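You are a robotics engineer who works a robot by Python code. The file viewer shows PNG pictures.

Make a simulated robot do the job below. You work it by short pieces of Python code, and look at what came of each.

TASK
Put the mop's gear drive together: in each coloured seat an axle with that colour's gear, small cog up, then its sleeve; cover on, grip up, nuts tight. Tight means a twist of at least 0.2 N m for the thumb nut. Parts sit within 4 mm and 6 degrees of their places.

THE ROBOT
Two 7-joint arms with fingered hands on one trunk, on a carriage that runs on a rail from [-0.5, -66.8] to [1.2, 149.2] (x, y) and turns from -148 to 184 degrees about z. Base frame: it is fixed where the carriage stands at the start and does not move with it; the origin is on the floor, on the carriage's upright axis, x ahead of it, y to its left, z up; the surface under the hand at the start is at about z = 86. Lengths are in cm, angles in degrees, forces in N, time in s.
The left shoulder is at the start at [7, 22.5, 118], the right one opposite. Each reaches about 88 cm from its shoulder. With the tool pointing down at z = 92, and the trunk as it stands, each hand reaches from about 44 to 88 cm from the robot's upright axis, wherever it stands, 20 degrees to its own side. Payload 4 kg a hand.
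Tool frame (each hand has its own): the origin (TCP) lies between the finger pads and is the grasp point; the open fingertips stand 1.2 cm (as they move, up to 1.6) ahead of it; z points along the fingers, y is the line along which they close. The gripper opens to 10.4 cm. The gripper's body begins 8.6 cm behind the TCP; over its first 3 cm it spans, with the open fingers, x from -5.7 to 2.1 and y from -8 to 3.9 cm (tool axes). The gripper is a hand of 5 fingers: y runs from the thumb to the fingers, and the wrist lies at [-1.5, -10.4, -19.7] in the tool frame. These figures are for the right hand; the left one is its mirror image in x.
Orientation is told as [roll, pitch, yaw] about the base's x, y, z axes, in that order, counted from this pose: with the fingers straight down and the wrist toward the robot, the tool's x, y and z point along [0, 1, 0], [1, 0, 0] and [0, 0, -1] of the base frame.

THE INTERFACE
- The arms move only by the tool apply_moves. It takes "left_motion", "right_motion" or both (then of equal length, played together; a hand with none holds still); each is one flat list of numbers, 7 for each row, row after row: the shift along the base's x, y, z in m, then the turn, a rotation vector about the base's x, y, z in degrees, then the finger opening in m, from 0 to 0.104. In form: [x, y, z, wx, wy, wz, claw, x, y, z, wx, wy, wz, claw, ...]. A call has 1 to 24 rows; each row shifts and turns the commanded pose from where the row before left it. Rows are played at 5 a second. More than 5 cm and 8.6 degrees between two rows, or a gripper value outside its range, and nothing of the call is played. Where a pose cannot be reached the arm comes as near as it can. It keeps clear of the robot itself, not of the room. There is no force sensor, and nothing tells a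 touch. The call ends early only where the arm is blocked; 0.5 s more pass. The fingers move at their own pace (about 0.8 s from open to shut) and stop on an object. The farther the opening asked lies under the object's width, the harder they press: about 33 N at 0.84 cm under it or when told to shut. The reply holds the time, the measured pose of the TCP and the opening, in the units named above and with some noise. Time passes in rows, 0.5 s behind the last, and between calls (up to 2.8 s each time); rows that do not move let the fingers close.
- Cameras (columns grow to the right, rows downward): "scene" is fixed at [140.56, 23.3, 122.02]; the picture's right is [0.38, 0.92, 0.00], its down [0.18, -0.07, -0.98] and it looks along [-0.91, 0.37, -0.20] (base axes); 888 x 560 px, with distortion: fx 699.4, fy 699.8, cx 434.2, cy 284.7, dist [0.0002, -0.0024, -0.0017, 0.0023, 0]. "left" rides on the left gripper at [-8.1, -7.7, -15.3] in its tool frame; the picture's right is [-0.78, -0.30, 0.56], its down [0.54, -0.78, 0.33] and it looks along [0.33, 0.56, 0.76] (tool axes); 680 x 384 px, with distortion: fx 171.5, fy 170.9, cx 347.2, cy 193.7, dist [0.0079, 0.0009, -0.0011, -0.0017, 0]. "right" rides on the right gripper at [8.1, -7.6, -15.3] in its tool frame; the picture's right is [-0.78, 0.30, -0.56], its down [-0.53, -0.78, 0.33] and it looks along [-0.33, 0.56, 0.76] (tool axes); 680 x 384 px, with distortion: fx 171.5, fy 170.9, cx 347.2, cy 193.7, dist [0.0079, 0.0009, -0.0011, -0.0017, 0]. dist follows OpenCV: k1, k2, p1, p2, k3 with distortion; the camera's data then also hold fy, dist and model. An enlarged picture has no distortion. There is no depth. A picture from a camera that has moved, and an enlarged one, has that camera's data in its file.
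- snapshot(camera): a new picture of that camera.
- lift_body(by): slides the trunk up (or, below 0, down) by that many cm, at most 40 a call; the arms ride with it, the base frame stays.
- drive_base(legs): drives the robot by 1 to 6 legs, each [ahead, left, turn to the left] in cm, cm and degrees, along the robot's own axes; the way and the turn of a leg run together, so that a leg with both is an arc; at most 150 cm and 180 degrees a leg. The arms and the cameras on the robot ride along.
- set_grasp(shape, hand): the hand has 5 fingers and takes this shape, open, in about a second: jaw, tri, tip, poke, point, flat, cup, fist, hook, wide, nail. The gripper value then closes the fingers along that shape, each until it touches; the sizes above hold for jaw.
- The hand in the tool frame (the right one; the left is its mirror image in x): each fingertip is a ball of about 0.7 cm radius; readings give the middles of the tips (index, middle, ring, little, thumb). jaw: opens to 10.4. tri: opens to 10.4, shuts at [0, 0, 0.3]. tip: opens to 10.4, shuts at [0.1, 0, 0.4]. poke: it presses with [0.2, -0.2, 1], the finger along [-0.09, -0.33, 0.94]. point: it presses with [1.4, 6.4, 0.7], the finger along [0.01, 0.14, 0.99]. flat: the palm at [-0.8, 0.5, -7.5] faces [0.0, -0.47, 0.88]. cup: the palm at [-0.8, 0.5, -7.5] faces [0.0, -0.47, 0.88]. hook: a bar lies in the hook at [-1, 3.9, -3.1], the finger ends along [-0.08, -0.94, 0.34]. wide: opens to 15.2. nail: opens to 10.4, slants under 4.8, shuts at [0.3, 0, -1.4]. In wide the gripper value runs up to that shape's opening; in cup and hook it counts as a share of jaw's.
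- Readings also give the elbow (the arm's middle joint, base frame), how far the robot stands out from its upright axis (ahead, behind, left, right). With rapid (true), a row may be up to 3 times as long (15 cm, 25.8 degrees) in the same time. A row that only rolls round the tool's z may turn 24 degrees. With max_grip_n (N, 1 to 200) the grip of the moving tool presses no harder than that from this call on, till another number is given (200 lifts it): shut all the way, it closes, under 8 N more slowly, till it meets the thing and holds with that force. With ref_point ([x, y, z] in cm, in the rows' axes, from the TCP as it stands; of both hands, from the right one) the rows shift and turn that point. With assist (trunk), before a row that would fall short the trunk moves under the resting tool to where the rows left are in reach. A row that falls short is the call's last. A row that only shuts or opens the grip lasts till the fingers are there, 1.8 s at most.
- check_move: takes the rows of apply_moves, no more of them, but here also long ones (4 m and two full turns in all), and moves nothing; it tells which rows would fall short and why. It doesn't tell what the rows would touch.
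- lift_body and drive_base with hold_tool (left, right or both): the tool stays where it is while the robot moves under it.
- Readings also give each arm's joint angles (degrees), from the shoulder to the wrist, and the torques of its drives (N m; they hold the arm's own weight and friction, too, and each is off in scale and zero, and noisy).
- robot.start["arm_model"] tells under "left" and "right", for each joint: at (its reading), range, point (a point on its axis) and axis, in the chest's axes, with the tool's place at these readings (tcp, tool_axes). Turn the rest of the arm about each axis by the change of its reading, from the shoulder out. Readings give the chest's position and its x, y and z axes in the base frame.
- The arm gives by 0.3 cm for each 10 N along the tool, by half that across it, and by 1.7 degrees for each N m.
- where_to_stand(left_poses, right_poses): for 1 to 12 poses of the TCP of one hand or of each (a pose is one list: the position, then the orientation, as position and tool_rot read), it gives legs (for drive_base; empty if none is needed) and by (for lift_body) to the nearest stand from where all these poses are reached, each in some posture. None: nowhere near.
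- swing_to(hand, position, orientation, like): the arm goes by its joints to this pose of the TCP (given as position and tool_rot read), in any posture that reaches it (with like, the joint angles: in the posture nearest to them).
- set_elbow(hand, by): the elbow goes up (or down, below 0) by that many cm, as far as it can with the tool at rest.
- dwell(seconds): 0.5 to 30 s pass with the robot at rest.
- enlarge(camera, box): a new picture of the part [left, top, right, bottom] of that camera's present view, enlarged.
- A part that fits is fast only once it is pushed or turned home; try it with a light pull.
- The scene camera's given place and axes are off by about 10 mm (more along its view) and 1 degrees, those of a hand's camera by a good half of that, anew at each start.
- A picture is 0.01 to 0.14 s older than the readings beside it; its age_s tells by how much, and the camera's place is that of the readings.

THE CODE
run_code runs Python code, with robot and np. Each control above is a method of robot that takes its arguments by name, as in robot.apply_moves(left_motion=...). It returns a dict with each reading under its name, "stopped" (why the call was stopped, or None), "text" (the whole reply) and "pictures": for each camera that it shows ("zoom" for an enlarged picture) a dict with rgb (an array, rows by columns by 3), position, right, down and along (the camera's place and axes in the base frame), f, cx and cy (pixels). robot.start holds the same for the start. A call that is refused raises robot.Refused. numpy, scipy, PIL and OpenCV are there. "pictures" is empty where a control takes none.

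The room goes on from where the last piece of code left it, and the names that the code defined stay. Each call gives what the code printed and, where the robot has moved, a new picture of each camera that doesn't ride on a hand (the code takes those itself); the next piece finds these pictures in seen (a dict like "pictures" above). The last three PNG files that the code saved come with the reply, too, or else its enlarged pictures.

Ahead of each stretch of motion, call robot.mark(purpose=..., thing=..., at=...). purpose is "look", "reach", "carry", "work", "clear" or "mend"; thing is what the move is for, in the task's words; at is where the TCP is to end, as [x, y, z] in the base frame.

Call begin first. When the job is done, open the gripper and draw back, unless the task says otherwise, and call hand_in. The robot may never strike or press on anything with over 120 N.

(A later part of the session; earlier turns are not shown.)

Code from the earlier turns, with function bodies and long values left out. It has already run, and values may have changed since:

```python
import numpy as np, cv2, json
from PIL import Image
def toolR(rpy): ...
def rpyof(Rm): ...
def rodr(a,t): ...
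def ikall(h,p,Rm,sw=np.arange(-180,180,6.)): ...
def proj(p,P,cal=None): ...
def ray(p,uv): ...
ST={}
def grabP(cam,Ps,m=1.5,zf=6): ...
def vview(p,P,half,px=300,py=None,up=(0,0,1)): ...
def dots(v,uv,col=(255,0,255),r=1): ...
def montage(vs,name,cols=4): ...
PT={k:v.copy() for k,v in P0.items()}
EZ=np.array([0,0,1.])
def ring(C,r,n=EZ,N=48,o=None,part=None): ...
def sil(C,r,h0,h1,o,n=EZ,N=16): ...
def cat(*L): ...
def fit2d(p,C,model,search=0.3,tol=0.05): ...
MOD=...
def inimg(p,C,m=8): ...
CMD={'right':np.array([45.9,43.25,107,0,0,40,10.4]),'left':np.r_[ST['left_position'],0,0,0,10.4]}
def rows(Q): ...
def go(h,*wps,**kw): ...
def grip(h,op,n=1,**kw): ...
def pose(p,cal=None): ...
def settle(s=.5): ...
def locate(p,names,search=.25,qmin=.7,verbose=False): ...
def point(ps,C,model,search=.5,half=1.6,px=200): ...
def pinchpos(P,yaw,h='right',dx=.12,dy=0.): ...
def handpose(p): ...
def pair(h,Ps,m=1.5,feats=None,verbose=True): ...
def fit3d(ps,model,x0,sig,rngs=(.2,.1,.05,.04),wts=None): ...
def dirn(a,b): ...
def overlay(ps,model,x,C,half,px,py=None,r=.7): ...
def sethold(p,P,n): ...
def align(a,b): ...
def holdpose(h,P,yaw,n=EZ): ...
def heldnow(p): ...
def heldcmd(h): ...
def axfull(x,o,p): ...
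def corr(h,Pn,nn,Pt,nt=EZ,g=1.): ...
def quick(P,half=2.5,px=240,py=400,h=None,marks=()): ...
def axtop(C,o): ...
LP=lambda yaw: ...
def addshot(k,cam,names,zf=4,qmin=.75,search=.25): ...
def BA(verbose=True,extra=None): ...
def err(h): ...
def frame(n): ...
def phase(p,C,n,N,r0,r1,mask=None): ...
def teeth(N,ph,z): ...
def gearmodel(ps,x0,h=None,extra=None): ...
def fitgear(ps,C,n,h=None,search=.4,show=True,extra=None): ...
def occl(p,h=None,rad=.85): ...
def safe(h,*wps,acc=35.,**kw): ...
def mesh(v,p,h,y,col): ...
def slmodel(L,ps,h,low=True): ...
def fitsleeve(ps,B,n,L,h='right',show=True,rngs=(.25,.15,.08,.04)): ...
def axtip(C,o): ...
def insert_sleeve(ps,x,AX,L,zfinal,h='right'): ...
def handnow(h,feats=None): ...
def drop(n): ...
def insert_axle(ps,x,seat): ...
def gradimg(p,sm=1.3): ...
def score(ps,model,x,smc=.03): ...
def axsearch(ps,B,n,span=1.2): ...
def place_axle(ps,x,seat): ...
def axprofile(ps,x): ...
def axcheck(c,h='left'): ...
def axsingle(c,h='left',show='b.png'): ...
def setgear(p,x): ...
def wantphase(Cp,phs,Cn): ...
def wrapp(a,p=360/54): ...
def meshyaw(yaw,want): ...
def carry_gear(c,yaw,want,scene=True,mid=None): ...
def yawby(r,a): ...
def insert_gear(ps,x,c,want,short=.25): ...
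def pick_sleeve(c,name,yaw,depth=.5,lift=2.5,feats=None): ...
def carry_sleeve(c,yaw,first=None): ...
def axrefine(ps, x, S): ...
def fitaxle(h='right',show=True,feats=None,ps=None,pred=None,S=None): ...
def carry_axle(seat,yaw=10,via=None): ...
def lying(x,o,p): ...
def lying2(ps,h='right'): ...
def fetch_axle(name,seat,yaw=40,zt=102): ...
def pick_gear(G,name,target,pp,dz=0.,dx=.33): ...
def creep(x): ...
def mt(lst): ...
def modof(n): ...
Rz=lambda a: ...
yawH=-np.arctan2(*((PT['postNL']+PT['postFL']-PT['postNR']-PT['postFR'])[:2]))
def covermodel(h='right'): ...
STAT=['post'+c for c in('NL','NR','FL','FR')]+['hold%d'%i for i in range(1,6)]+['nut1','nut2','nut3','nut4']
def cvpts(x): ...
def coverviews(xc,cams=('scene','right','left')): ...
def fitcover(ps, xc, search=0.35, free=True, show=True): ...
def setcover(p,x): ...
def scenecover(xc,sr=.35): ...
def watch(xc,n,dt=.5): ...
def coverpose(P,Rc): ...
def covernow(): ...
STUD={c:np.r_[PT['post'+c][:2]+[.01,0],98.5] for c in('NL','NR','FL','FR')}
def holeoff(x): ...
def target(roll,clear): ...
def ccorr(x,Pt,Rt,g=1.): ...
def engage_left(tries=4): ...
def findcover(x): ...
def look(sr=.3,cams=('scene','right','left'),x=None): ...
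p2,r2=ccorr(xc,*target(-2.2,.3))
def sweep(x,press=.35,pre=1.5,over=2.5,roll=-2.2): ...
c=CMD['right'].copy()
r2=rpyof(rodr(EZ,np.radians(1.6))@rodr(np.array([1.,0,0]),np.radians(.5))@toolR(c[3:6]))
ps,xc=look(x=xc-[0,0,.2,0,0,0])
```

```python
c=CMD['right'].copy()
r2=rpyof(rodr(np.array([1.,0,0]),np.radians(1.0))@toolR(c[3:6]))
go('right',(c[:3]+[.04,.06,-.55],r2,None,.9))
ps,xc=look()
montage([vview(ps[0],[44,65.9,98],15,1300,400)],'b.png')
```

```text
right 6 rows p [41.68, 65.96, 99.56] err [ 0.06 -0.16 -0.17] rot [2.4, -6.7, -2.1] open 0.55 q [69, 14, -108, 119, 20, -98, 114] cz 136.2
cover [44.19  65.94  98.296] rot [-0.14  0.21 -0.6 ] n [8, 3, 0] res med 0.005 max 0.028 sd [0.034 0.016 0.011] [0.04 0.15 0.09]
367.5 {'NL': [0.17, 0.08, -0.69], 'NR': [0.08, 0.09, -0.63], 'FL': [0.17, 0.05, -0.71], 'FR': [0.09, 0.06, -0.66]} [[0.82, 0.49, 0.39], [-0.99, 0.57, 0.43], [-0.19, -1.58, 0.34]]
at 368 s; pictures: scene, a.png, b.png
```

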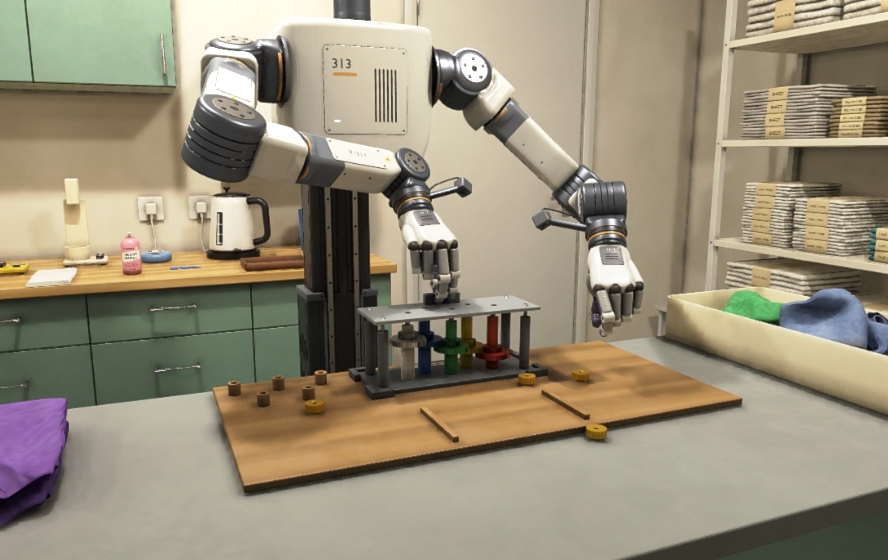

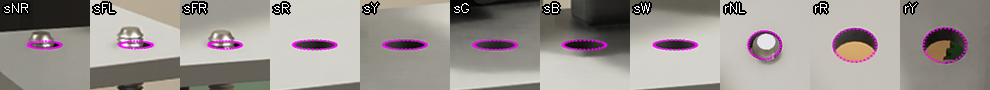

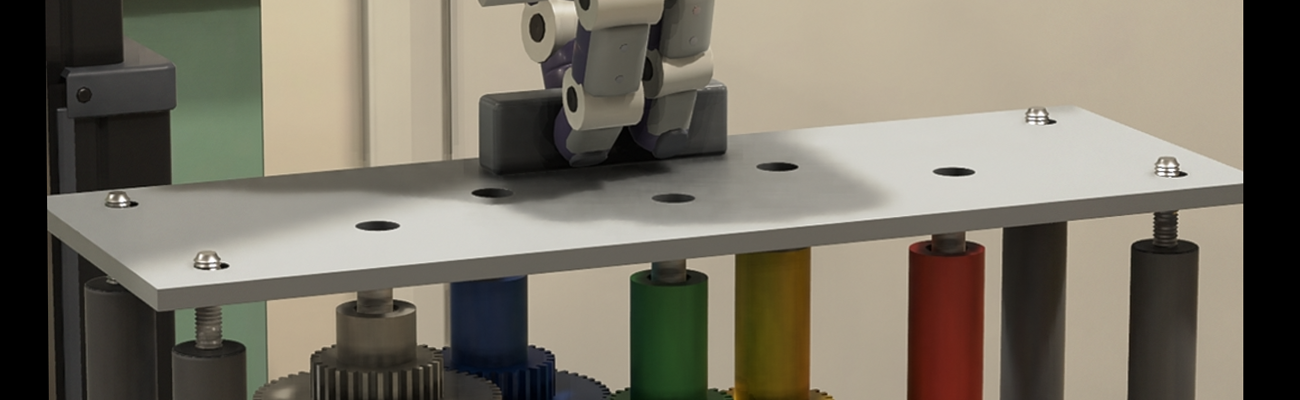

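```python
c=CMD['right'].copy()
go('right',(c[:3]+[-.09,-.04,-.4],None,None,1.2,.1),(c[:3]+[-.09,-.04,-1.5],None,None,1.2))
pS=grabP('scene',[[44,50,97],[44,82,97]],4.5)
montage([vview(pS,[44,65.9,97],15,1300,400)],'b.png'); print(covernow()[:3])
```

```text
right 8 rows p [41.57, 66.02, 98.41] err [ 0.04 -0.06  0.18] rot [2.4, -6.8, -2.1] open 0.56 q [68, 14, -109, 118, 18, -97, 115] cz 136.2
[44.186 65.939 97.038]
at 369 s; pictures: scene, b.png
```

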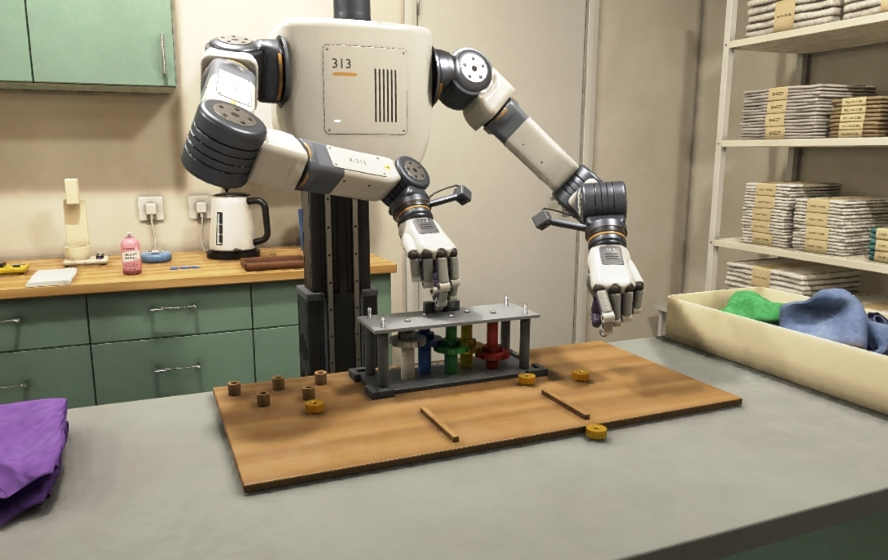

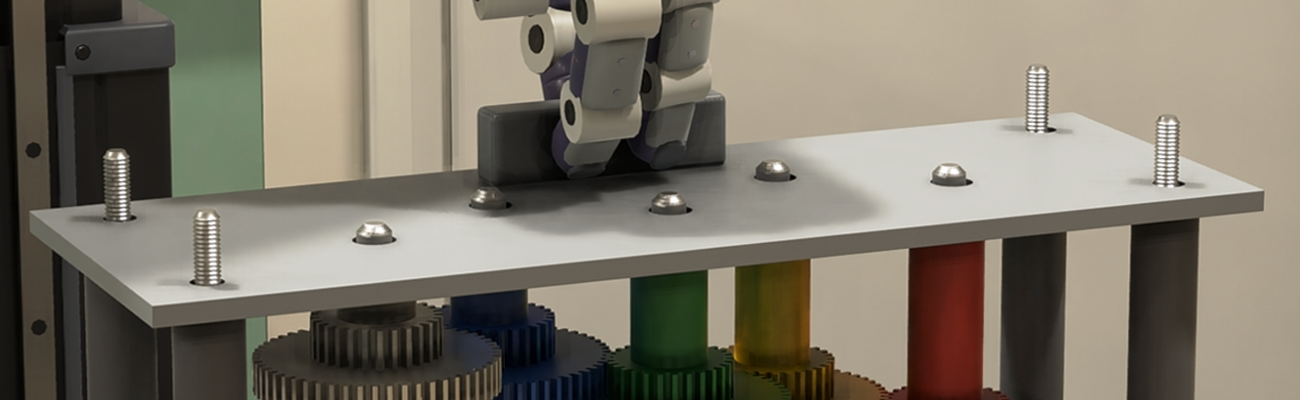

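```python
for c in ['scene','right','left']:
    s=robot.snapshot(camera=c)['pictures'][c]
    Image.fromarray(s['rgb']).save(c+'.png')
print({k:np.round(v,2).tolist() for k,v in PT.items()})
```

```text
{'studNR': [40.8, 54.08, 98.46], 'studFR': [47.19, 54.04, 98.5], 'studNL': [40.93, 77.69, 98.6], 'studFL': [47.33, 77.66, 98.59], 'seatW': [45.05, 58.68, 93.6], 'seatR': [45.14, 73.06, 90.02], 'slR': [53.74, 47.43, 91.93], 'slW': [52.88, 36.93, 88.32], 'nut1': [51.4, 42.74, 88.6], 'slB': [38.56, 49.92, 89.23], 'ax1': [39.84, 33.64, 96.66], 'ax2': [45.87, 36.77, 96.6], 'ax3': [39.89, 40.01, 96.61], 'ax4': [45.91, 43.18, 96.62], 'ax5': [39.93, 46.41, 96.61], 'cvNR': [59.27, 53.99, 88.51], 'cvFR': [65.66, 53.96, 88.51], 'cvW': [63.54, 58.56, 88.51], 'cvB': [61.48, 62.17, 88.51], 'bdNR': [35.55, 31.03, 86.46], 'bdFR': [69.27, 30.75, 86.4], 'gY': [44.29, 85.56, 88.93], 'gR': [64.78, 87.04, 88.92], 'gG': [48.5, 103.72, 87.73], 'gB': [56.0, 105.17, 87.73], 'gW': [71.73, 97.96, 87.3], 'nut2': [52.4, 75.22, 88.61], 'nut3': [54.06, 83.8, 88.61], 'nut4': [71.18, 74.42, 87.4], 'slY': [70.79, 58.12, 89.83], 'slG': [71.74, 63.62, 86.0], 'grip': [58.57, 66.01, 89.3], 'seatB': [43.0, 62.28, 92.71], 'seatG': [45.1, 65.87, 91.82], 'seatY': [43.04, 69.48, 90.92], 'cvG': [63.58, 65.76, 88.51], 'cvY': [61.52, 69.37, 88.51], 'cvR': [63.62, 72.95, 88.51], 'cvNL': [59.41, 77.58, 88.52], 'cvFL': [65.81, 77.54, 88.51], 'postNL': [40.93, 77.68, 96.48], 'postNR': [40.78, 54.09, 96.47], 'postFL': [47.33, 77.64, 96.48], 'postFR': [47.17, 54.05, 96.48], 'Tar0': [51.13, 70.06, 113.32], 'Tar1': [51.22, 68.37, 113.24], 'Tar2': [51.19, 66.74, 113.63], 'Tar4': [39.37, 69.43, 113.44], 'Tal0': [47.38, 107.63, 114.74], 'Tal1': [47.52, 109.3, 114.54], 'Tal2': [47.58, 111.04, 114.92], 'axR': [45.2, 73.06, 97.41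], 'axY': [43.1, 69.46, 97.41], 'axG': [45.14, 65.87, 97.41], 'axB': [43.03, 62.31, 97.41], 'axW': [45.08, 58.69, 97.41], 'hold1': [39.86, 33.62, 89.0], 'hold2': [45.87, 36.78, 89.0], 'hold3': [39.9, 40.01, 89.0], 'hold4': [45.91, 43.17, 89.01], 'hold5': [39.94, 46.41, 89.01]}
at 369 s; pictures: scene.png, right.png, left.png
```

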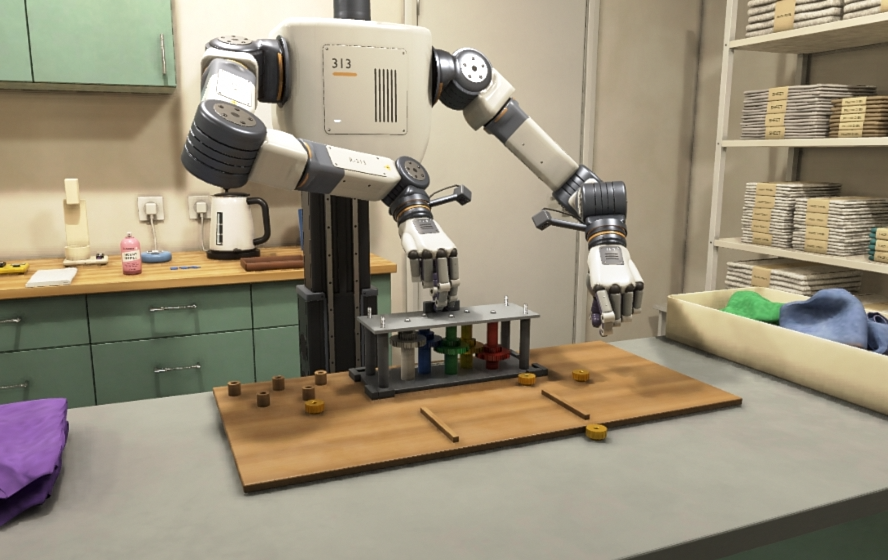

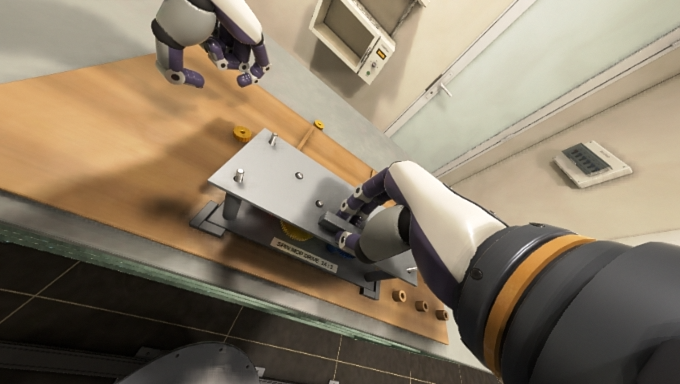

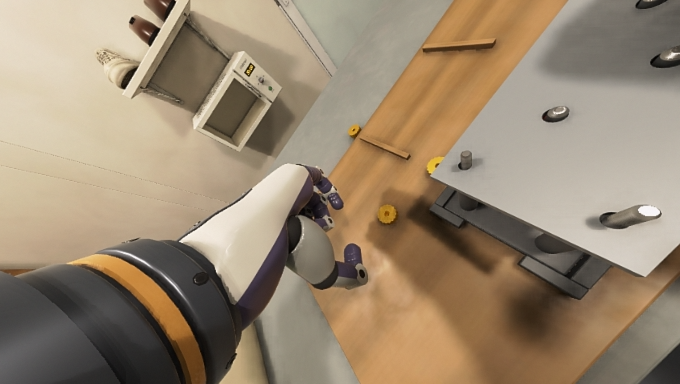

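```python
vs=[]
for c,P,hf in [('left',STUD['NL']-[0,0,.7],1.4),('left',STUD['FL']-[0,0,.7],1.4),('right',STUD['NL']-[0,0,.7],1.4),('scene',STUD['FR']-[0,0,.7],1.4),('left',PT['nut3']-[0,0,.6],2),('scene',PT['nut1']-[0,0,.6],2),('scene',PT['nut4']-[0,0,.6],2),('scene',PT['nut2']-[0,0,.6],2)]:
    p=grabP(c,[P],hf); vs.append(vview(p,P,hf,320))
montage(vs,'a.png')
ch=np.array(ST['chest position'])
for h,n in [('right','NR'),('right','FR'),('left','NL'),('left','FL')]:
    print(h,n)
    for yaw in (range(-60,181,20) if h=='right' else range(60,-181,-20)):
        o=[x for x in ikall(h,np.r_[STUD[n][:2],99.]-ch,toolR([0,0,yaw])) if x[2]==0 or 1]
        o=[x for x in o if x[3][5]<0]
        if o:
            b=max(o,key=lambda x:x[0]); print('  ',yaw,'m %.0f'%b[0],'sw',b[1],b[3].round().astype(int).tolist(),'sw range',min(x[1] for x in o),max(x[1] for x in o))
        else: print('  ',yaw,None)
```

```text
right NR
   -60 m 7 sw -96.0 [79, 16, -112, 115, 59, -108, 164] sw range -114.0 24.0
   -40 m 17 sw -108.0 [88, 15, -123, 122, 52, -96, 155] sw range -144.0 24.0
   -20 m 17 sw -114.0 [92, 18, -130, 127, 41, -87, 143] sw range -138.0 30.0
   0 m 14 sw -114.0 [92, 25, -132, 130, 28, -77, 126] sw range -132.0 30.0
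   20 m 13 sw -114.0 [92, 34, -132, 131, 19, -63, 106] sw range -132.0 24.0
   40 m 15 sw -114.0 [93, 40, -132, 129, 19, -45, 84] sw range -126.0 24.0
   60 m 20 sw -108.0 [87, 47, -123, 124, 40, -31, 43] sw range -126.0 24.0
   80 m 26 sw -108.0 [87, 47, -121, 118, 77, -26, -8] sw range -132.0 12.0
   100 m 33 sw -102.0 [81, 46, -111, 111, 103, -38, -49] sw range -132.0 -6.0
   120 m 40 sw -96.0 [76, 42, -102, 104, 111, -54, -72] sw range -132.0 -24.0
   140 m 45 sw -96.0 [77, 36, -102, 98, 115, -66, -89] sw range -138.0 -36.0
   160 m 38 sw -102.0 [82, 29, -109, 93, 120, -74, -106] sw range -138.0 -48.0
   180 m 31 sw -102.0 [82, 23, -110, 90, 117, -84, -119] sw range -144.0 -60.0
right FR
   -60 m 15 sw -108.0 [88, 13, -119, 105, 64, -96, 157] sw range -144.0 18.0
   -40 m 24 sw -108.0 [88, 18, -120, 112, 52, -91, 144] sw range -144.0 18.0
   -20 m 27 sw -102.0 [83, 26, -116, 117, 37, -87, 124] sw range -138.0 24.0
   0 m 23 sw -108.0 [88, 31, -122, 121, 31, -71, 111] sw range -138.0 24.0
   20 m 23 sw -108.0 [88, 37, -122, 121, 27, -56, 92] sw range -132.0 24.0
   40 m 26 sw -102.0 [82, 44, -114, 118, 35, -42, 59] sw range -132.0 24.0
   60 m 32 sw -102.0 [81, 46, -111, 112, 60, -31, 20] sw range -132.0 24.0
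   80 m 39 sw -96.0 [75, 46, -101, 105, 90, -37, -27] sw range -132.0 18.0
   100 m 47 sw -90.0 [70, 42, -93, 97, 104, -52, -57] sw range -132.0 -6.0
   120 m 51 sw -90.0 [71, 37, -93, 89, 112, -64, -78] sw range -132.0 -18.0
   140 m 42 sw -96.0 [77, 30, -101, 82, 120, -73, -98] sw range -138.0 -36.0
   160 m 34 sw -102.0 [81, 23, -107, 77, 123, -81, -115] sw range -138.0 -48.0
   180 m 28 sw -108.0 [85, 17, -114, 74, 123, -87, -130] sw range -144.0 -66.0
left NL
   60 m 9 sw -102.0 [83, 26, -118, 121, 56, -103, 163] sw range -120.0 24.0
   40 m 17 sw -114.0 [92, 25, -130, 127, 47, -91, 154] sw range -138.0 24.0
   20 m 12 sw -114.0 [92, 31, -133, 132, 33, -85, 137] sw range -132.0 30.0
   0 m 10 sw -114.0 [92, 40, -134, 134, 21, -73, 118] sw range -126.0 24.0
   -20 m 11 sw -114.0 [93, 48, -134, 133, 16, -56, 97] sw range -126.0 24.0
   -40 m 14 sw -108.0 [86, 57, -124, 130, 25, -40, 64] sw range -126.0 24.0
   -60 m 20 sw -108.0 [86, 59, -122, 124, 52, -27, 23] sw range -144.0 24.0
   -80 m 26 sw -108.0 [87, 57, -120, 118, 91, -28, -29] sw range -126.0 0.0
   -100 m 33 sw -102.0 [79, 55, -108, 111, 108, -43, -61] sw range -126.0 -18.0
   -120 m 40 sw -96.0 [73, 51, -99, 104, 112, -59, -79] sw range -132.0 -30.0
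   -140 m 44 sw -96.0 [75, 45, -100, 99, 115, -71, -95] sw range -132.0 -42.0
   -160 m 38 sw -102.0 [81, 38, -108, 95, 118, -77, -111] sw range -138.0 -54.0
   -180 m 31 sw -108.0 [86, 31, -116, 94, 118, -82, -126] sw range -138.0 -66.0
left FL
   60 m 18 sw -108.0 [88, 24, -120, 111, 59, -95, 154] sw range -138.0 18.0
   40 m 25 sw -108.0 [88, 29, -121, 117, 46, -90, 140] sw range -138.0 24.0
   20 m 22 sw -108.0 [88, 35, -123, 122, 34, -80, 123] sw range -132.0 24.0
   0 m 20 sw -108.0 [88, 43, -123, 124, 27, -67, 105] sw range -132.0 24.0
   -20 m 22 sw -108.0 [87, 49, -122, 122, 26, -50, 83] sw range -126.0 24.0
   -40 m 25 sw -108.0 [87, 53, -121, 119, 38, -34, 54] sw range -126.0 24.0
   -60 m 32 sw -102.0 [79, 56, -109, 112, 71, -30, 3] sw range -126.0 30.0
   -80 m 39 sw -102.0 [79, 53, -107, 105, 102, -35, -41] sw range -132.0 6.0
   -100 m 47 sw -96.0 [73, 49, -97, 97, 112, -51, -67] sw range -132.0 -12.0
   -120 m 47 sw -90.0 [69, 44, -90, 90, 113, -68, -85] sw range -132.0 -24.0
   -140 m 40 sw -102.0 [81, 37, -106, 83, 124, -73, -105] sw range -138.0 -42.0
   -160 m 34 sw -108.0 [85, 30, -113, 79, 125, -80, -121] sw range -138.0 -54.0
   -180 m 27 sw -114.0 [89, 23, -120, 77, 124, -85, -136] sw range -138.0 -66.0
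at 369 s; pictures: a.png
```

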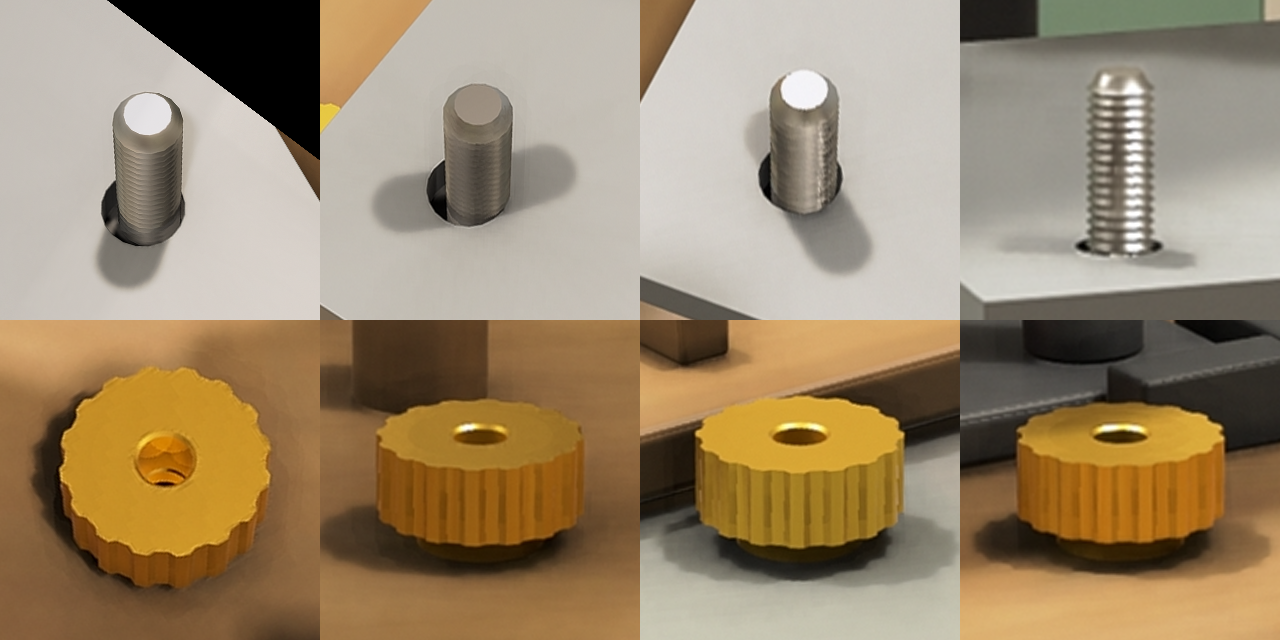

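```python
robot.mark(purpose='clear',thing='cover',at=[42.5,64.5,102.5])
grip('right',2.8,n=2)
safe('right',([41.53,66.07,100.8],None,None,6,1.),([43.,63.5,102.5],[0,0,8],3.8,12))
vs=[]
p=grabP('scene',[[44,53,97],[44,79,97]],3); Image.fromarray(vview(p,np.array([44,66,95.]),14,1400,600)['rgb']).save('a.png')
print(MOD.keys())
```

```text
right 2 rows p [41.52, 65.99, 98.17] err [-0.01 -0.09 -0.06] rot [2.3, -6.9, -2.2] open 2.99 q [68, 14, -109, 118, 18, -97, 115] cz 136.3
right 5 rows p [42.95, 63.48, 102.47] err [-0.05 -0.02 -0.03] rot [-0.1, 0.1, 8.0] open 3.68 q [76, 22, -104, 122, 32, -86, 100] cz 136.2
dict_keys(['seat', 'sl', 'cvs', 'cv', 'g', 'nut', 'stud', 'post', 'ax', 'hold'])
at 372 s; pictures: scene, a.png
```

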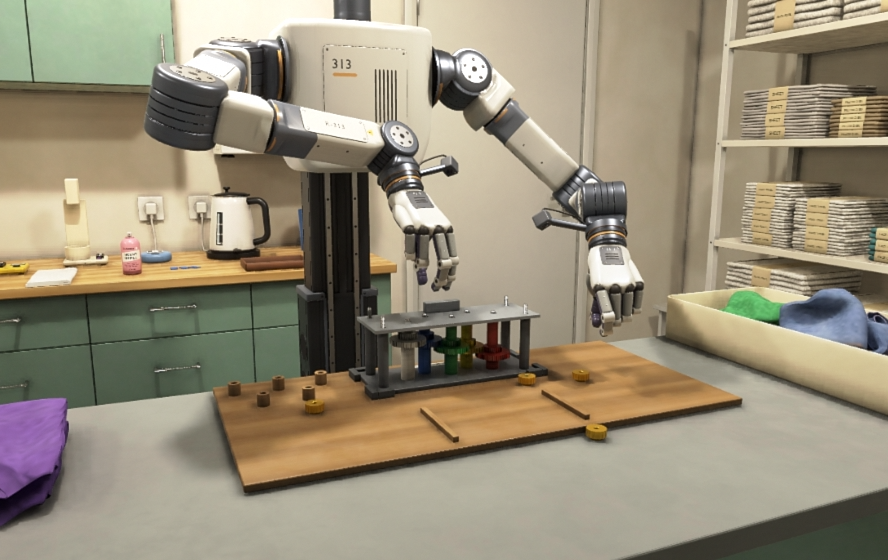

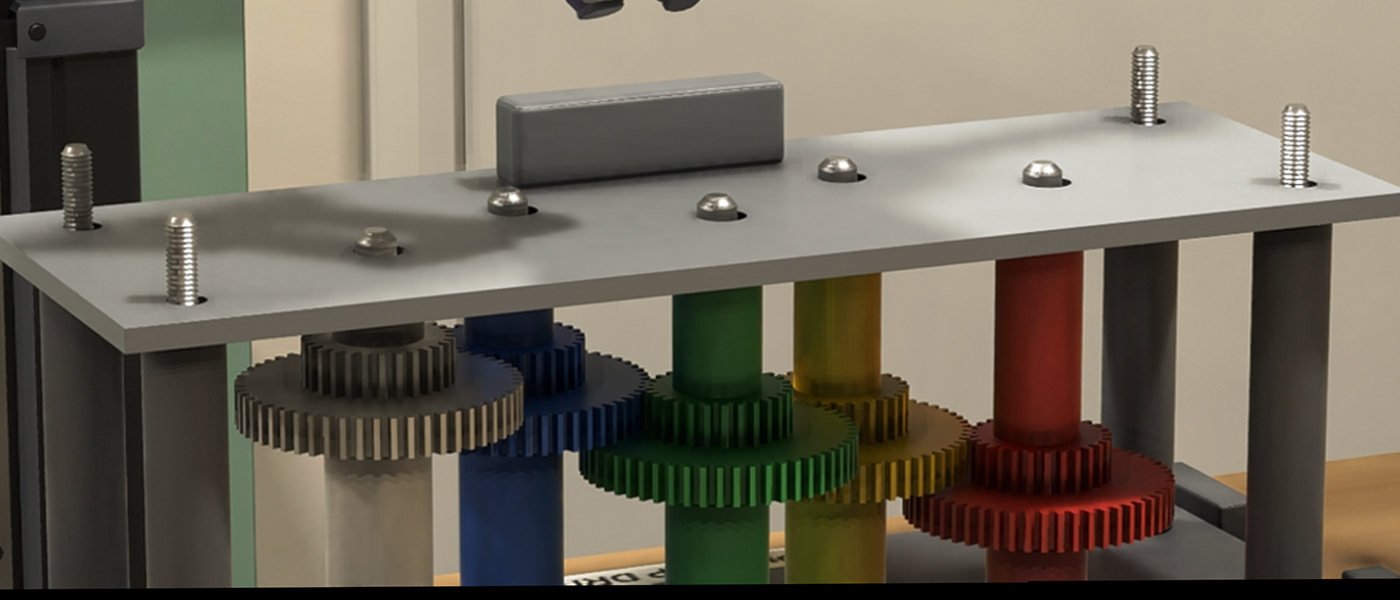

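```python
for n in ['postNL','postNR','postFL','postFR']:
    if n in STAT: STAT.remove(n)
print(STAT)
MOD['stud']=lambda C,o:cat(sil(C,.3,-.2,-1.2,o),ring(C,.2,N=16),ring(C-.11*EZ,.3,o=o,part='far',N=24))
ps=[]
for c in ['scene','right','left']:
    p=grabP(c,list(STUD.values()),1.6,6)
    if c!='scene':
        w=grabP(c,[PT[n] for n in STAT],1.2,3.5); locate(w,STAT,verbose=True); p['d']=w['d']
    ps.append(p)
VS=[]
for n,P in STUD.items():
    pp=[p for p in ps if inimg(p,P,15)]
    Pn,e,vs=point(pp,P,MOD['stud'],.3,1.2,200); VS+=vs
    print(n,Pn.round(3),(Pn-P).round(3),e,[p['cam'] for p in pp])
montage(VS,'a.png',6)
```

```text
['hold1', 'hold2', 'hold3', 'hold4', 'hold5', 'nut1', 'nut2', 'nut3', 'nut4']
locate 7 d [-0.04 -0.05  0.07] [ 0.01 -0.01 -0.23] res 0.006
locate: few features 2
NL [41.018 77.671 98.508] [ 0.077 -0.011  0.008] [0.051 0.055 0.068] ['scene', 'right', 'left']
NR [40.785 54.113 98.602] [-0.001  0.025  0.102] [0.006 0.006] ['scene', 'right']
FL [47.432 77.617 98.509] [ 0.095 -0.027  0.009] [0.047 0.06  0.063] ['scene', 'right', 'left']
FR [47.276 54.071 98.428] [ 0.1    0.017 -0.072] [0.05 0.05] ['scene', 'right']
at 372 s; pictures: a.png
```

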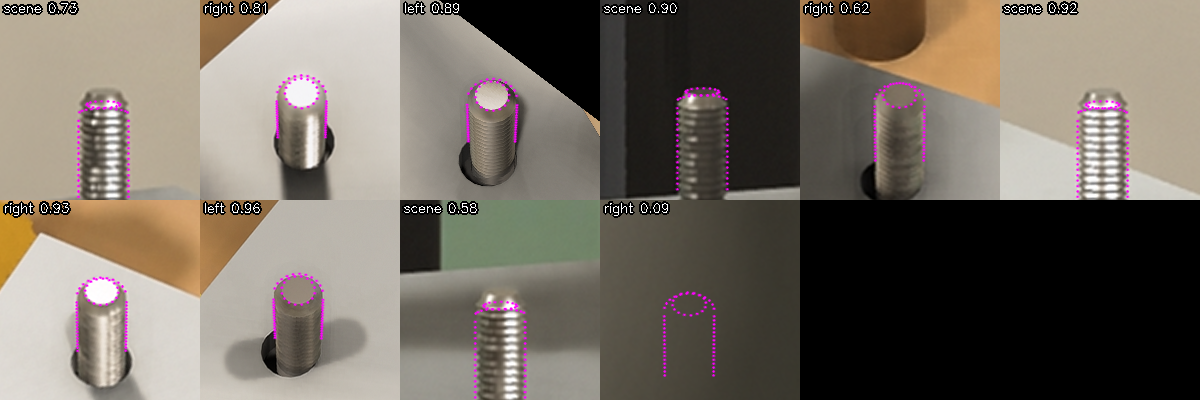

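```python
MOD['stud']=lambda C,o:cat(sil(C,.3,-.25,-1.2,o),ring(C,.185,N=20))
VS=[]
for n,P in STUD.items():
    P=np.r_[P[:2],98.6]
    pp=[p for p in ps if inimg(p,P,15) and not (n=='FR' and p['cam']=='right')]
    if len(pp)>1:
        Pn,e,vs=point(pp,P,MOD['stud'],.08,.7,200); VS+=vs
        print(n,Pn.round(3),(Pn-P).round(3),e,[p['cam'] for p in pp])
    for p in pp:
        uv,q,pts=fit2d(p,P,MOD['stud'],.1); o,d=ray(p,uv); 
        print('   ',p['cam'],'%.2f'%q,(o+d*((P-o)@d)-P).round(3))
montage(VS,'a.png',6)
```

```text
NL [41.008 77.675 98.623] [ 0.066 -0.007  0.023] [0.012 0.033 0.035] ['scene', 'right', 'left']
    scene 0.63 [0.016 0.031 0.003]
    right 0.94 [0.042 0.015 0.021]
    left 1.00 [ 0.078 -0.049  0.005]
NR [40.786 54.114 98.603] [-0.001  0.026  0.003] [0.004 0.004] ['scene', 'right']
    scene 0.88 [0.008 0.027 0.002]
    right 0.64 [ 0.002  0.011 -0.008]
FL [47.426 77.617 98.541] [ 0.088 -0.027 -0.059] [0.042 0.053 0.059] ['scene', 'right', 'left']
    scene 0.79 [ 0.043  0.011 -0.142]
    right 0.96 [ 0.04  -0.001  0.027]
    left 0.94 [ 0.052 -0.043  0.039]
    scene 0.58 [ 0.023 -0.005 -0.098]
at 372 s; pictures: a.png
```

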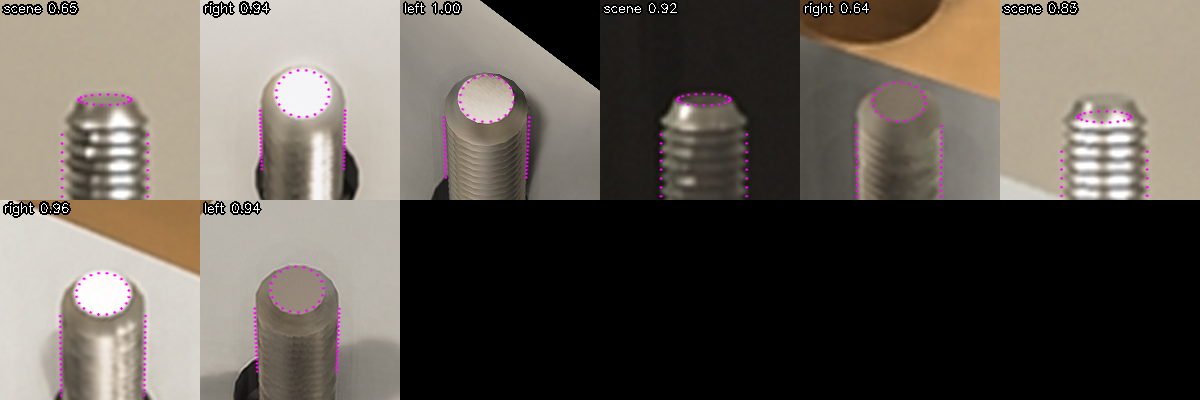

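```python
STUD={'NL':np.array([41.0,77.69,98.6]),'FL':np.array([47.40,77.63,98.6]),'NR':np.array([40.79,54.11,98.6]),'FR':np.array([47.19,54.05,98.6])}
for n,P in STUD.items(): PT['stud'+n]=P
print(ST['right_fingertips'],ST['right_opening'])
def chkw(h,*wps):
    X=[CMD[h].copy()]
    for w in wps:
        x=X[-1].copy(); x[:3]=w[0] if w[0] is not None else x[:3]; x[3:6]=[0,0,w[1]]; X.append(x)
    c=robot.check_move(**{h+'_motion':rows(np.array(X))}); print(c['text'][:900]); return c
N=PT['nut1']
c=chkw('right',([48,52,102],60),([N[0],N[1],94],140),([N[0],N[1],88.45],150),([N[0],N[1],95],150),([44,51,102],150),([40.8,54.1,99.8],150),(None,90),(None,30),(None,0),(None,-30),(None,-50),(None,30),(None,90),(None,150),(None,170))
print({k:v for k,v in c.items() if k!='text'})
montage(VS[:1],'a.png')
```

```text
[[0.85, 2.64, 0.39], [-0.86, 2.6, 0.46], [-2.44, -0.65, -5.55], [-3.58, -0.8, -6.19], [-0.13, -2.72, 0.31]] 3.68
every row is in reach
right fingertips at the last pose, as now bent (base frame): [[38.1, 53.6, 99.4], [38.4, 55.4, 99.4], [41.9, 56.4, 105.3], [42.2, 57.4, 106.0], [43.5, 53.6, 99.5]]
{'stopped': None, 'every row is in reach': '', 'right fingertips at the last pose, as now bent (base frame)': [[38.1, 53.6, 99.4], [38.4, 55.4, 99.4], [41.9, 56.4, 105.3], [42.2, 57.4, 106.0], [43.5, 53.6, 99.5]], 'pictures': {}}
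at 372 s; pictures: scene, a.png
```

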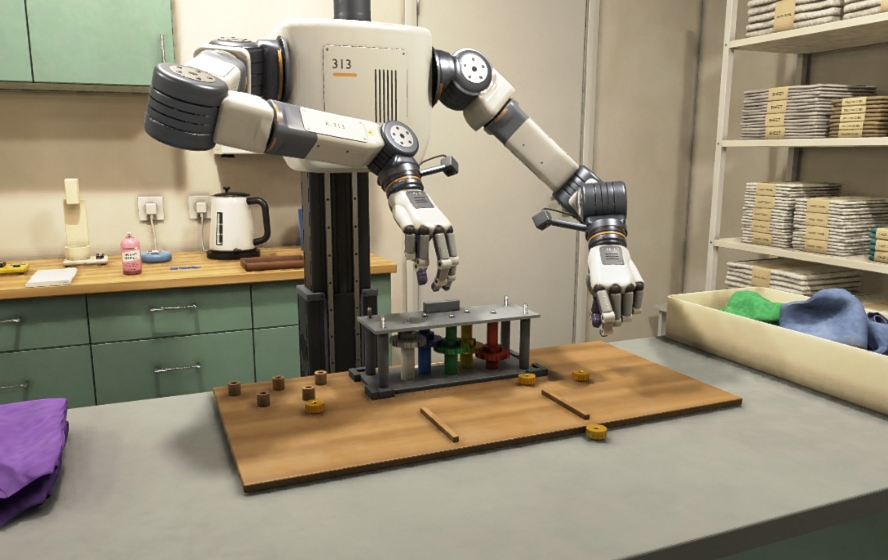

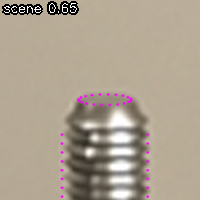

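```python
N=PT['nut1'].copy(); G=pinchpos([N[0],N[1],88.5],150,'right',-.07,0.)
robot.mark(purpose='reach',thing='thumb nut',at=G.round(1).tolist())
safe('right',([49,49,101.5],[0,0,75],None,18,5),([G[0],G[1],93],[0,0,146],None,14,2.5),(G,[0,0,150],None,6))
drop('nut1')
for n in ['studNL','studFL','studFR','studNR']:
    if n not in STAT: STAT.append(n)
ps=pair('right',[N-[0,0,.7]],3)
pp,Rm=handpose(ps[1]); print('hand',pp.round(2),rpyof(Rm).round(1),'nut in tool',(Rm.T@(N-pp)).round(2)); print(ST['right_fingertips'])
montage([vview(p,N-[0,0,.3],3.6,600) for p in ps],'a.png')
```

```text
right 22 rows p [51.36, 42.65, 88.47] err [-0.   -0.03 -0.03] rot [-0.2, 0.0, 150.2] open 3.67 q [71, 27, -109, 55, 123, -80, -132] cz 136.1
locate 8 d [ 0.11 -0.05 -0.05] [-0.09 -0.2  -0.06] res 0.018
hand [51.57 42.62 88.6 ] [ -0.3   0.3 150.2] nut in tool [-0.01  0.21  0.01]
[[0.85, 2.64, 0.39], [-0.86, 2.6, 0.46], [-2.44, -0.65, -5.55], [-3.58, -0.8, -6.19], [-0.13, -2.72, 0.31]]
at 377 s; pictures: scene, a.png
```

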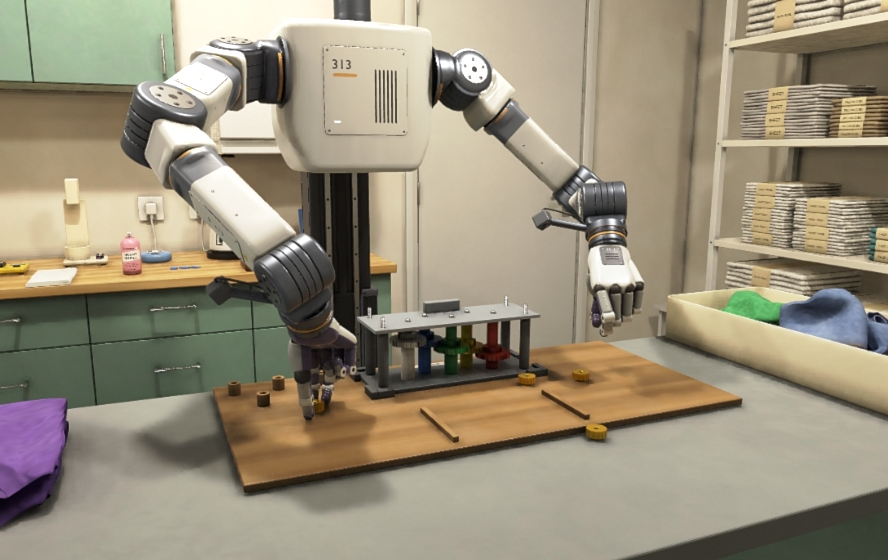

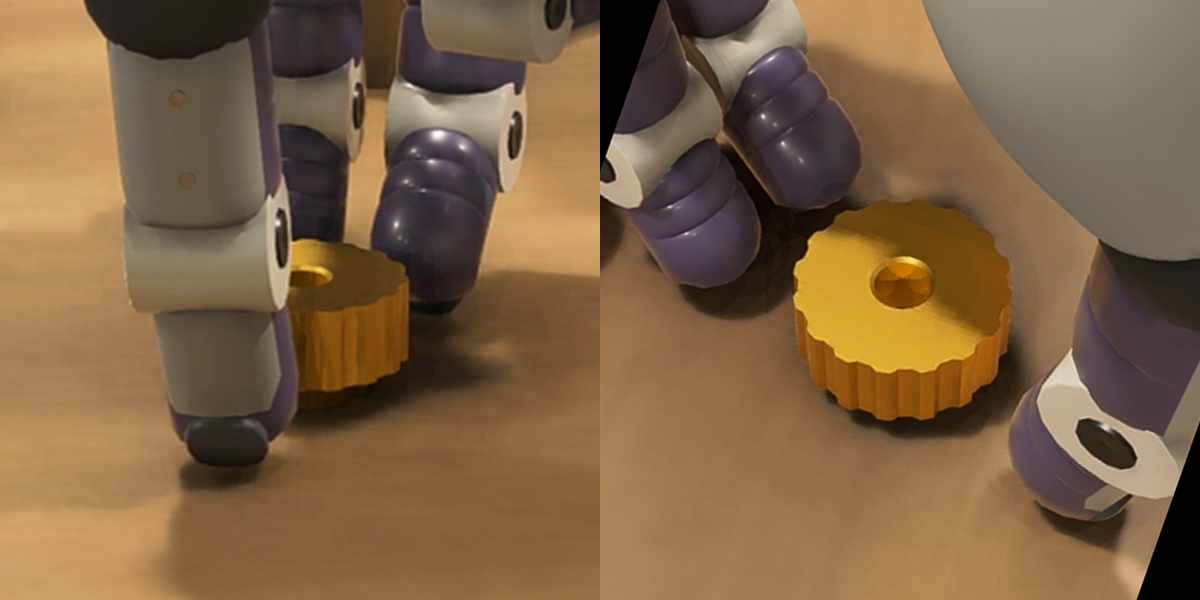

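```python
grip('right',0.,max_grip_n=10)
print(ST['right_fingertips'])
def nutmodel(x,o,p):
    n=np.array([x[3],x[4],1.]); n/=np.linalg.norm(n); C=x[:3]
    return cat(ring(C,.362,n,40),ring(C,1.275,n,60))
ps=pair('right',[N-[0,0,.7]],3)
x,q,sd=fit3d(ps,nutmodel,np.r_[N,0,0],[.3,.3,.2,.1,.1],(.3,.15,.08,.05)); print(x.round(3),q,sd.round(3))
pp,Rm=handpose(ps[1]); print('nut in tool',(Rm.T@(x[:3]-pp)).round(2))
montage(overlay(ps,nutmodel,x,N-[0,0,.3],3,600),'a.png')
```

```text
right 1 rows p [51.34, 42.65, 88.48] err [-0.02 -0.03 -0.02] rot [-0.1, 0.0, 150.2] open 1.76 q [71, 27, -109, 55, 123, -80, -132] cz 136.1
[[0.88, 1.66, 0.39], [-0.68, 1.9, 0.35], [-2.6, -0.87, -5.96], [-3.67, -0.85, -6.57], [0.03, -1.56, 0.32]]
locate 8 d [ 0.12 -0.07 -0.06] [-0.09 -0.18 -0.05] res 0.019
[51.297 42.855 88.626 -0.045  0.   ] 0.5794445872306824 [0.007 0.006 0.007 0.006 0.008]
nut in tool [-0.08  0.35 -0.01]
at 379 s; pictures: scene, a.png
```

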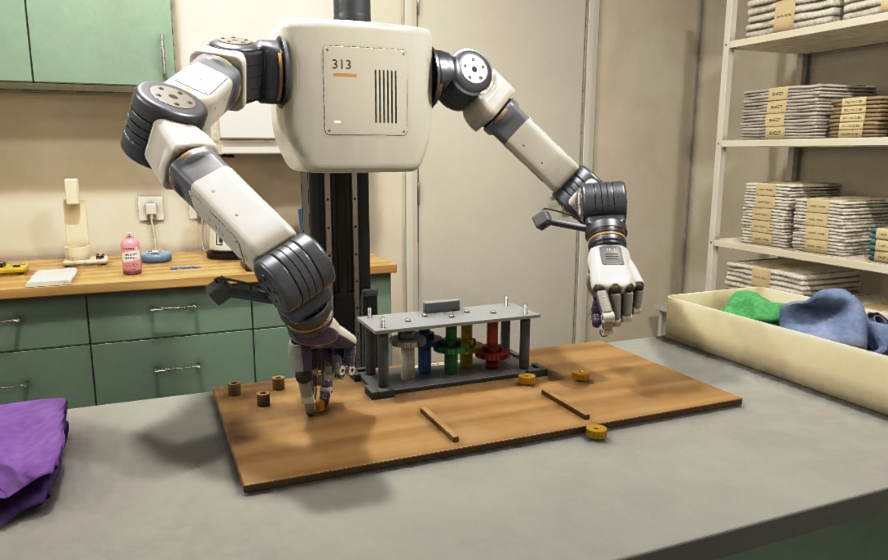

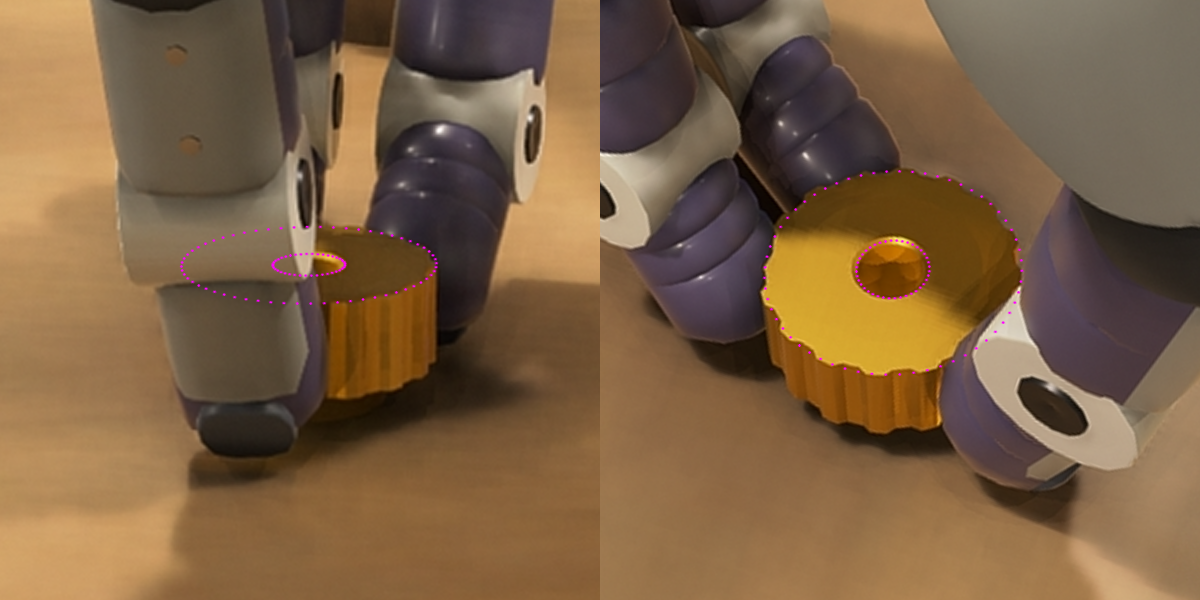

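```python
sethold(ps[1],x[:3],EZ)
S=STUD['NR']; T,r=holdpose('right',S+[0,0,2.0],150)
robot.mark(purpose='carry',thing='thumb nut',at=(T-[0,0,.8]).round(1).tolist())
c=CMD['right'][:3]
safe('right',(c+[0,0,3],None,None,6,1.5),([46.5,48,101.8],None,None,15,4),(T+[0.5,-.5,.8],r,None,10,1),(T,r,None,5))
def nutlook(h,n,sr=(.3,.15,.08,.05),C=None,cams=None):
    feats=[f for f in STAT if f!='stud'+n]
    P0=heldcmd(h)[0] if C is None else C
    ps=pair(h,[P0,STUD[n]-[0,0,1.5]],2.6,feats)
    P0,n0=heldnow(ps[1]) if C is None else (C,EZ)
    x,q,sd=fit3d(ps,nutmodel,np.r_[P0,n0[:2]/n0[2]],[.3,.3,.2,.1,.1],sr)
    pp,Rm=handpose(ps[1]); nn=np.r_[x[3:5],1]; nn/=np.linalg.norm(nn)
    print('t',ST['time_s'],'nut',x[:3].round(3),'off',(x[:3]-STUD[n]).round(3),'tilt',np.degrees(x[3:]).round(1),'q %.2f'%q,'in tool',(Rm.T@(x[:3]-pp)).round(2),'hand-cmd',(pp-CMD[h][:3]).round(2),[ST[h+'_fingertips'][j] for j in(0,1,4)])
    vs=overlay(ps,nutmodel,x,x[:3]-[0,0,1.2],3,600)
    for v,p in zip(vs,ps): dots(v,proj(p,MOD['stud'](STUD[n],pose(p)[0])[0]),(0,255,255),.7)
    montage(vs,'a.png'); return ps,x,nn
ps,x,nn=nutlook('right','NR')
```

```text
held [-0.08  0.35 -0.01] [-0.005 -0.005 -1.   ]
right 12 rows p [41.06, 53.92, 100.56] err [ 0.01  0.06 -0.03] rot [-0.1, 0.0, 150.2] open 1.73 q [84, 32, -110, 96, 122, -69, -100] cz 136.4
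locate 8 d [ 0.02 -0.11 -0.01] [-0.03 -0.04 -0.11] res 0.006
t 381.8 nut [ 41.065  53.964 100.684] off [ 0.275 -0.146  2.084] tilt [1.  2.3] q 0.53 in tool [-0.09  0.22 -0.14] hand-cmd [ 0.16 -0.09 -0.04] [[0.88, 1.66, 0.39], [-0.91, 1.82, 0.38], [-0.07, -1.63, 0.4]]
at 382 s; pictures: scene, a.png
```

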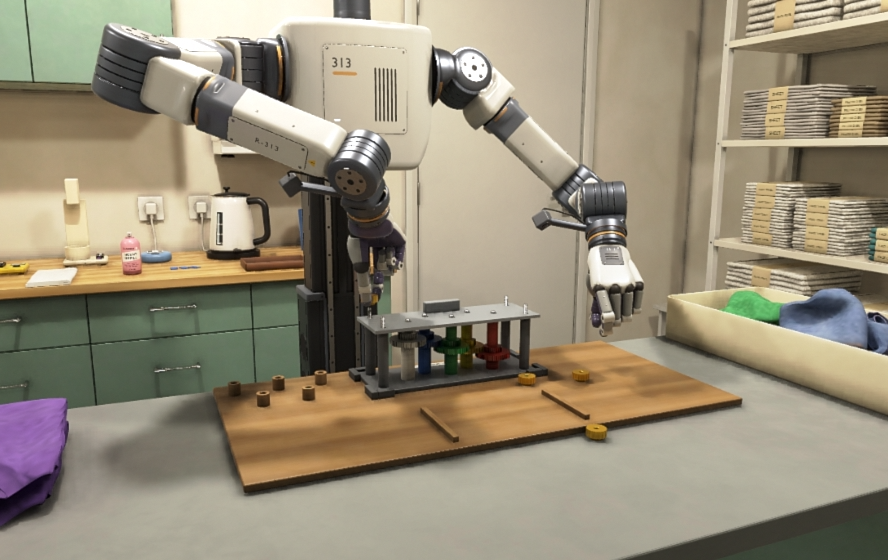

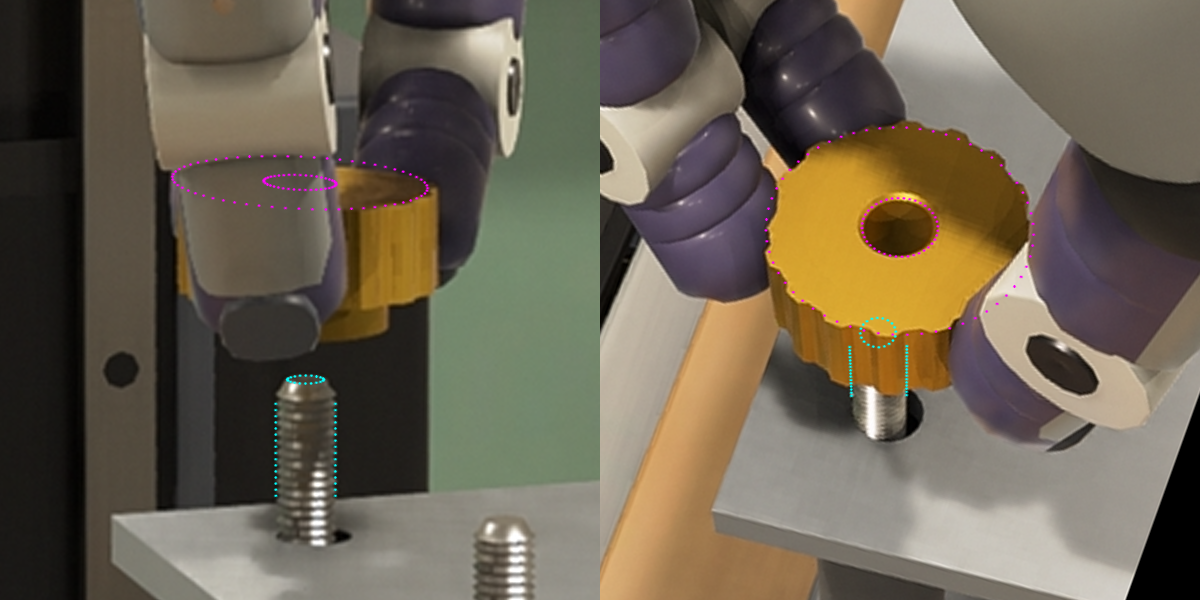

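```python
# nut geometry from a free nut
p=grabP('scene',[PT['nut4']],2.2); 
def nutfull(x,o,p):
    C=x[:3]; n=EZ; R,hk,rc,H=x[3:7]
    return cat(ring(C,.362,n,30),ring(C,R-.025,n,60),sil(C,R,-.1,-hk+.1,o),ring(C-hk*n,R-.025,n,60,o=o,part='near'),ring(C-H*n,rc,n,60,o=o,part='near'))
pl=grabP('left',[PT['nut4']],2.2)
x,q,sd=fit3d([p],nutfull,np.r_[PT['nut4'],1.3,1.0,.85,1.4],[.003,.1,.1,.05,.1,.1,.1],(.1,.06,.04)); print(x.round(3),q,sd.round(3))
montage(overlay([p],nutfull,x,PT['nut4']-[0,0,.7],1.8,600),'a.png')
```

```text
[71.181 74.41  87.413  1.298  0.993  0.802  1.388] 0.8350794315338135 [0.003 0.005 0.005 0.004 0.012 0.015 0.012]
at 382 s; pictures: a.png
```

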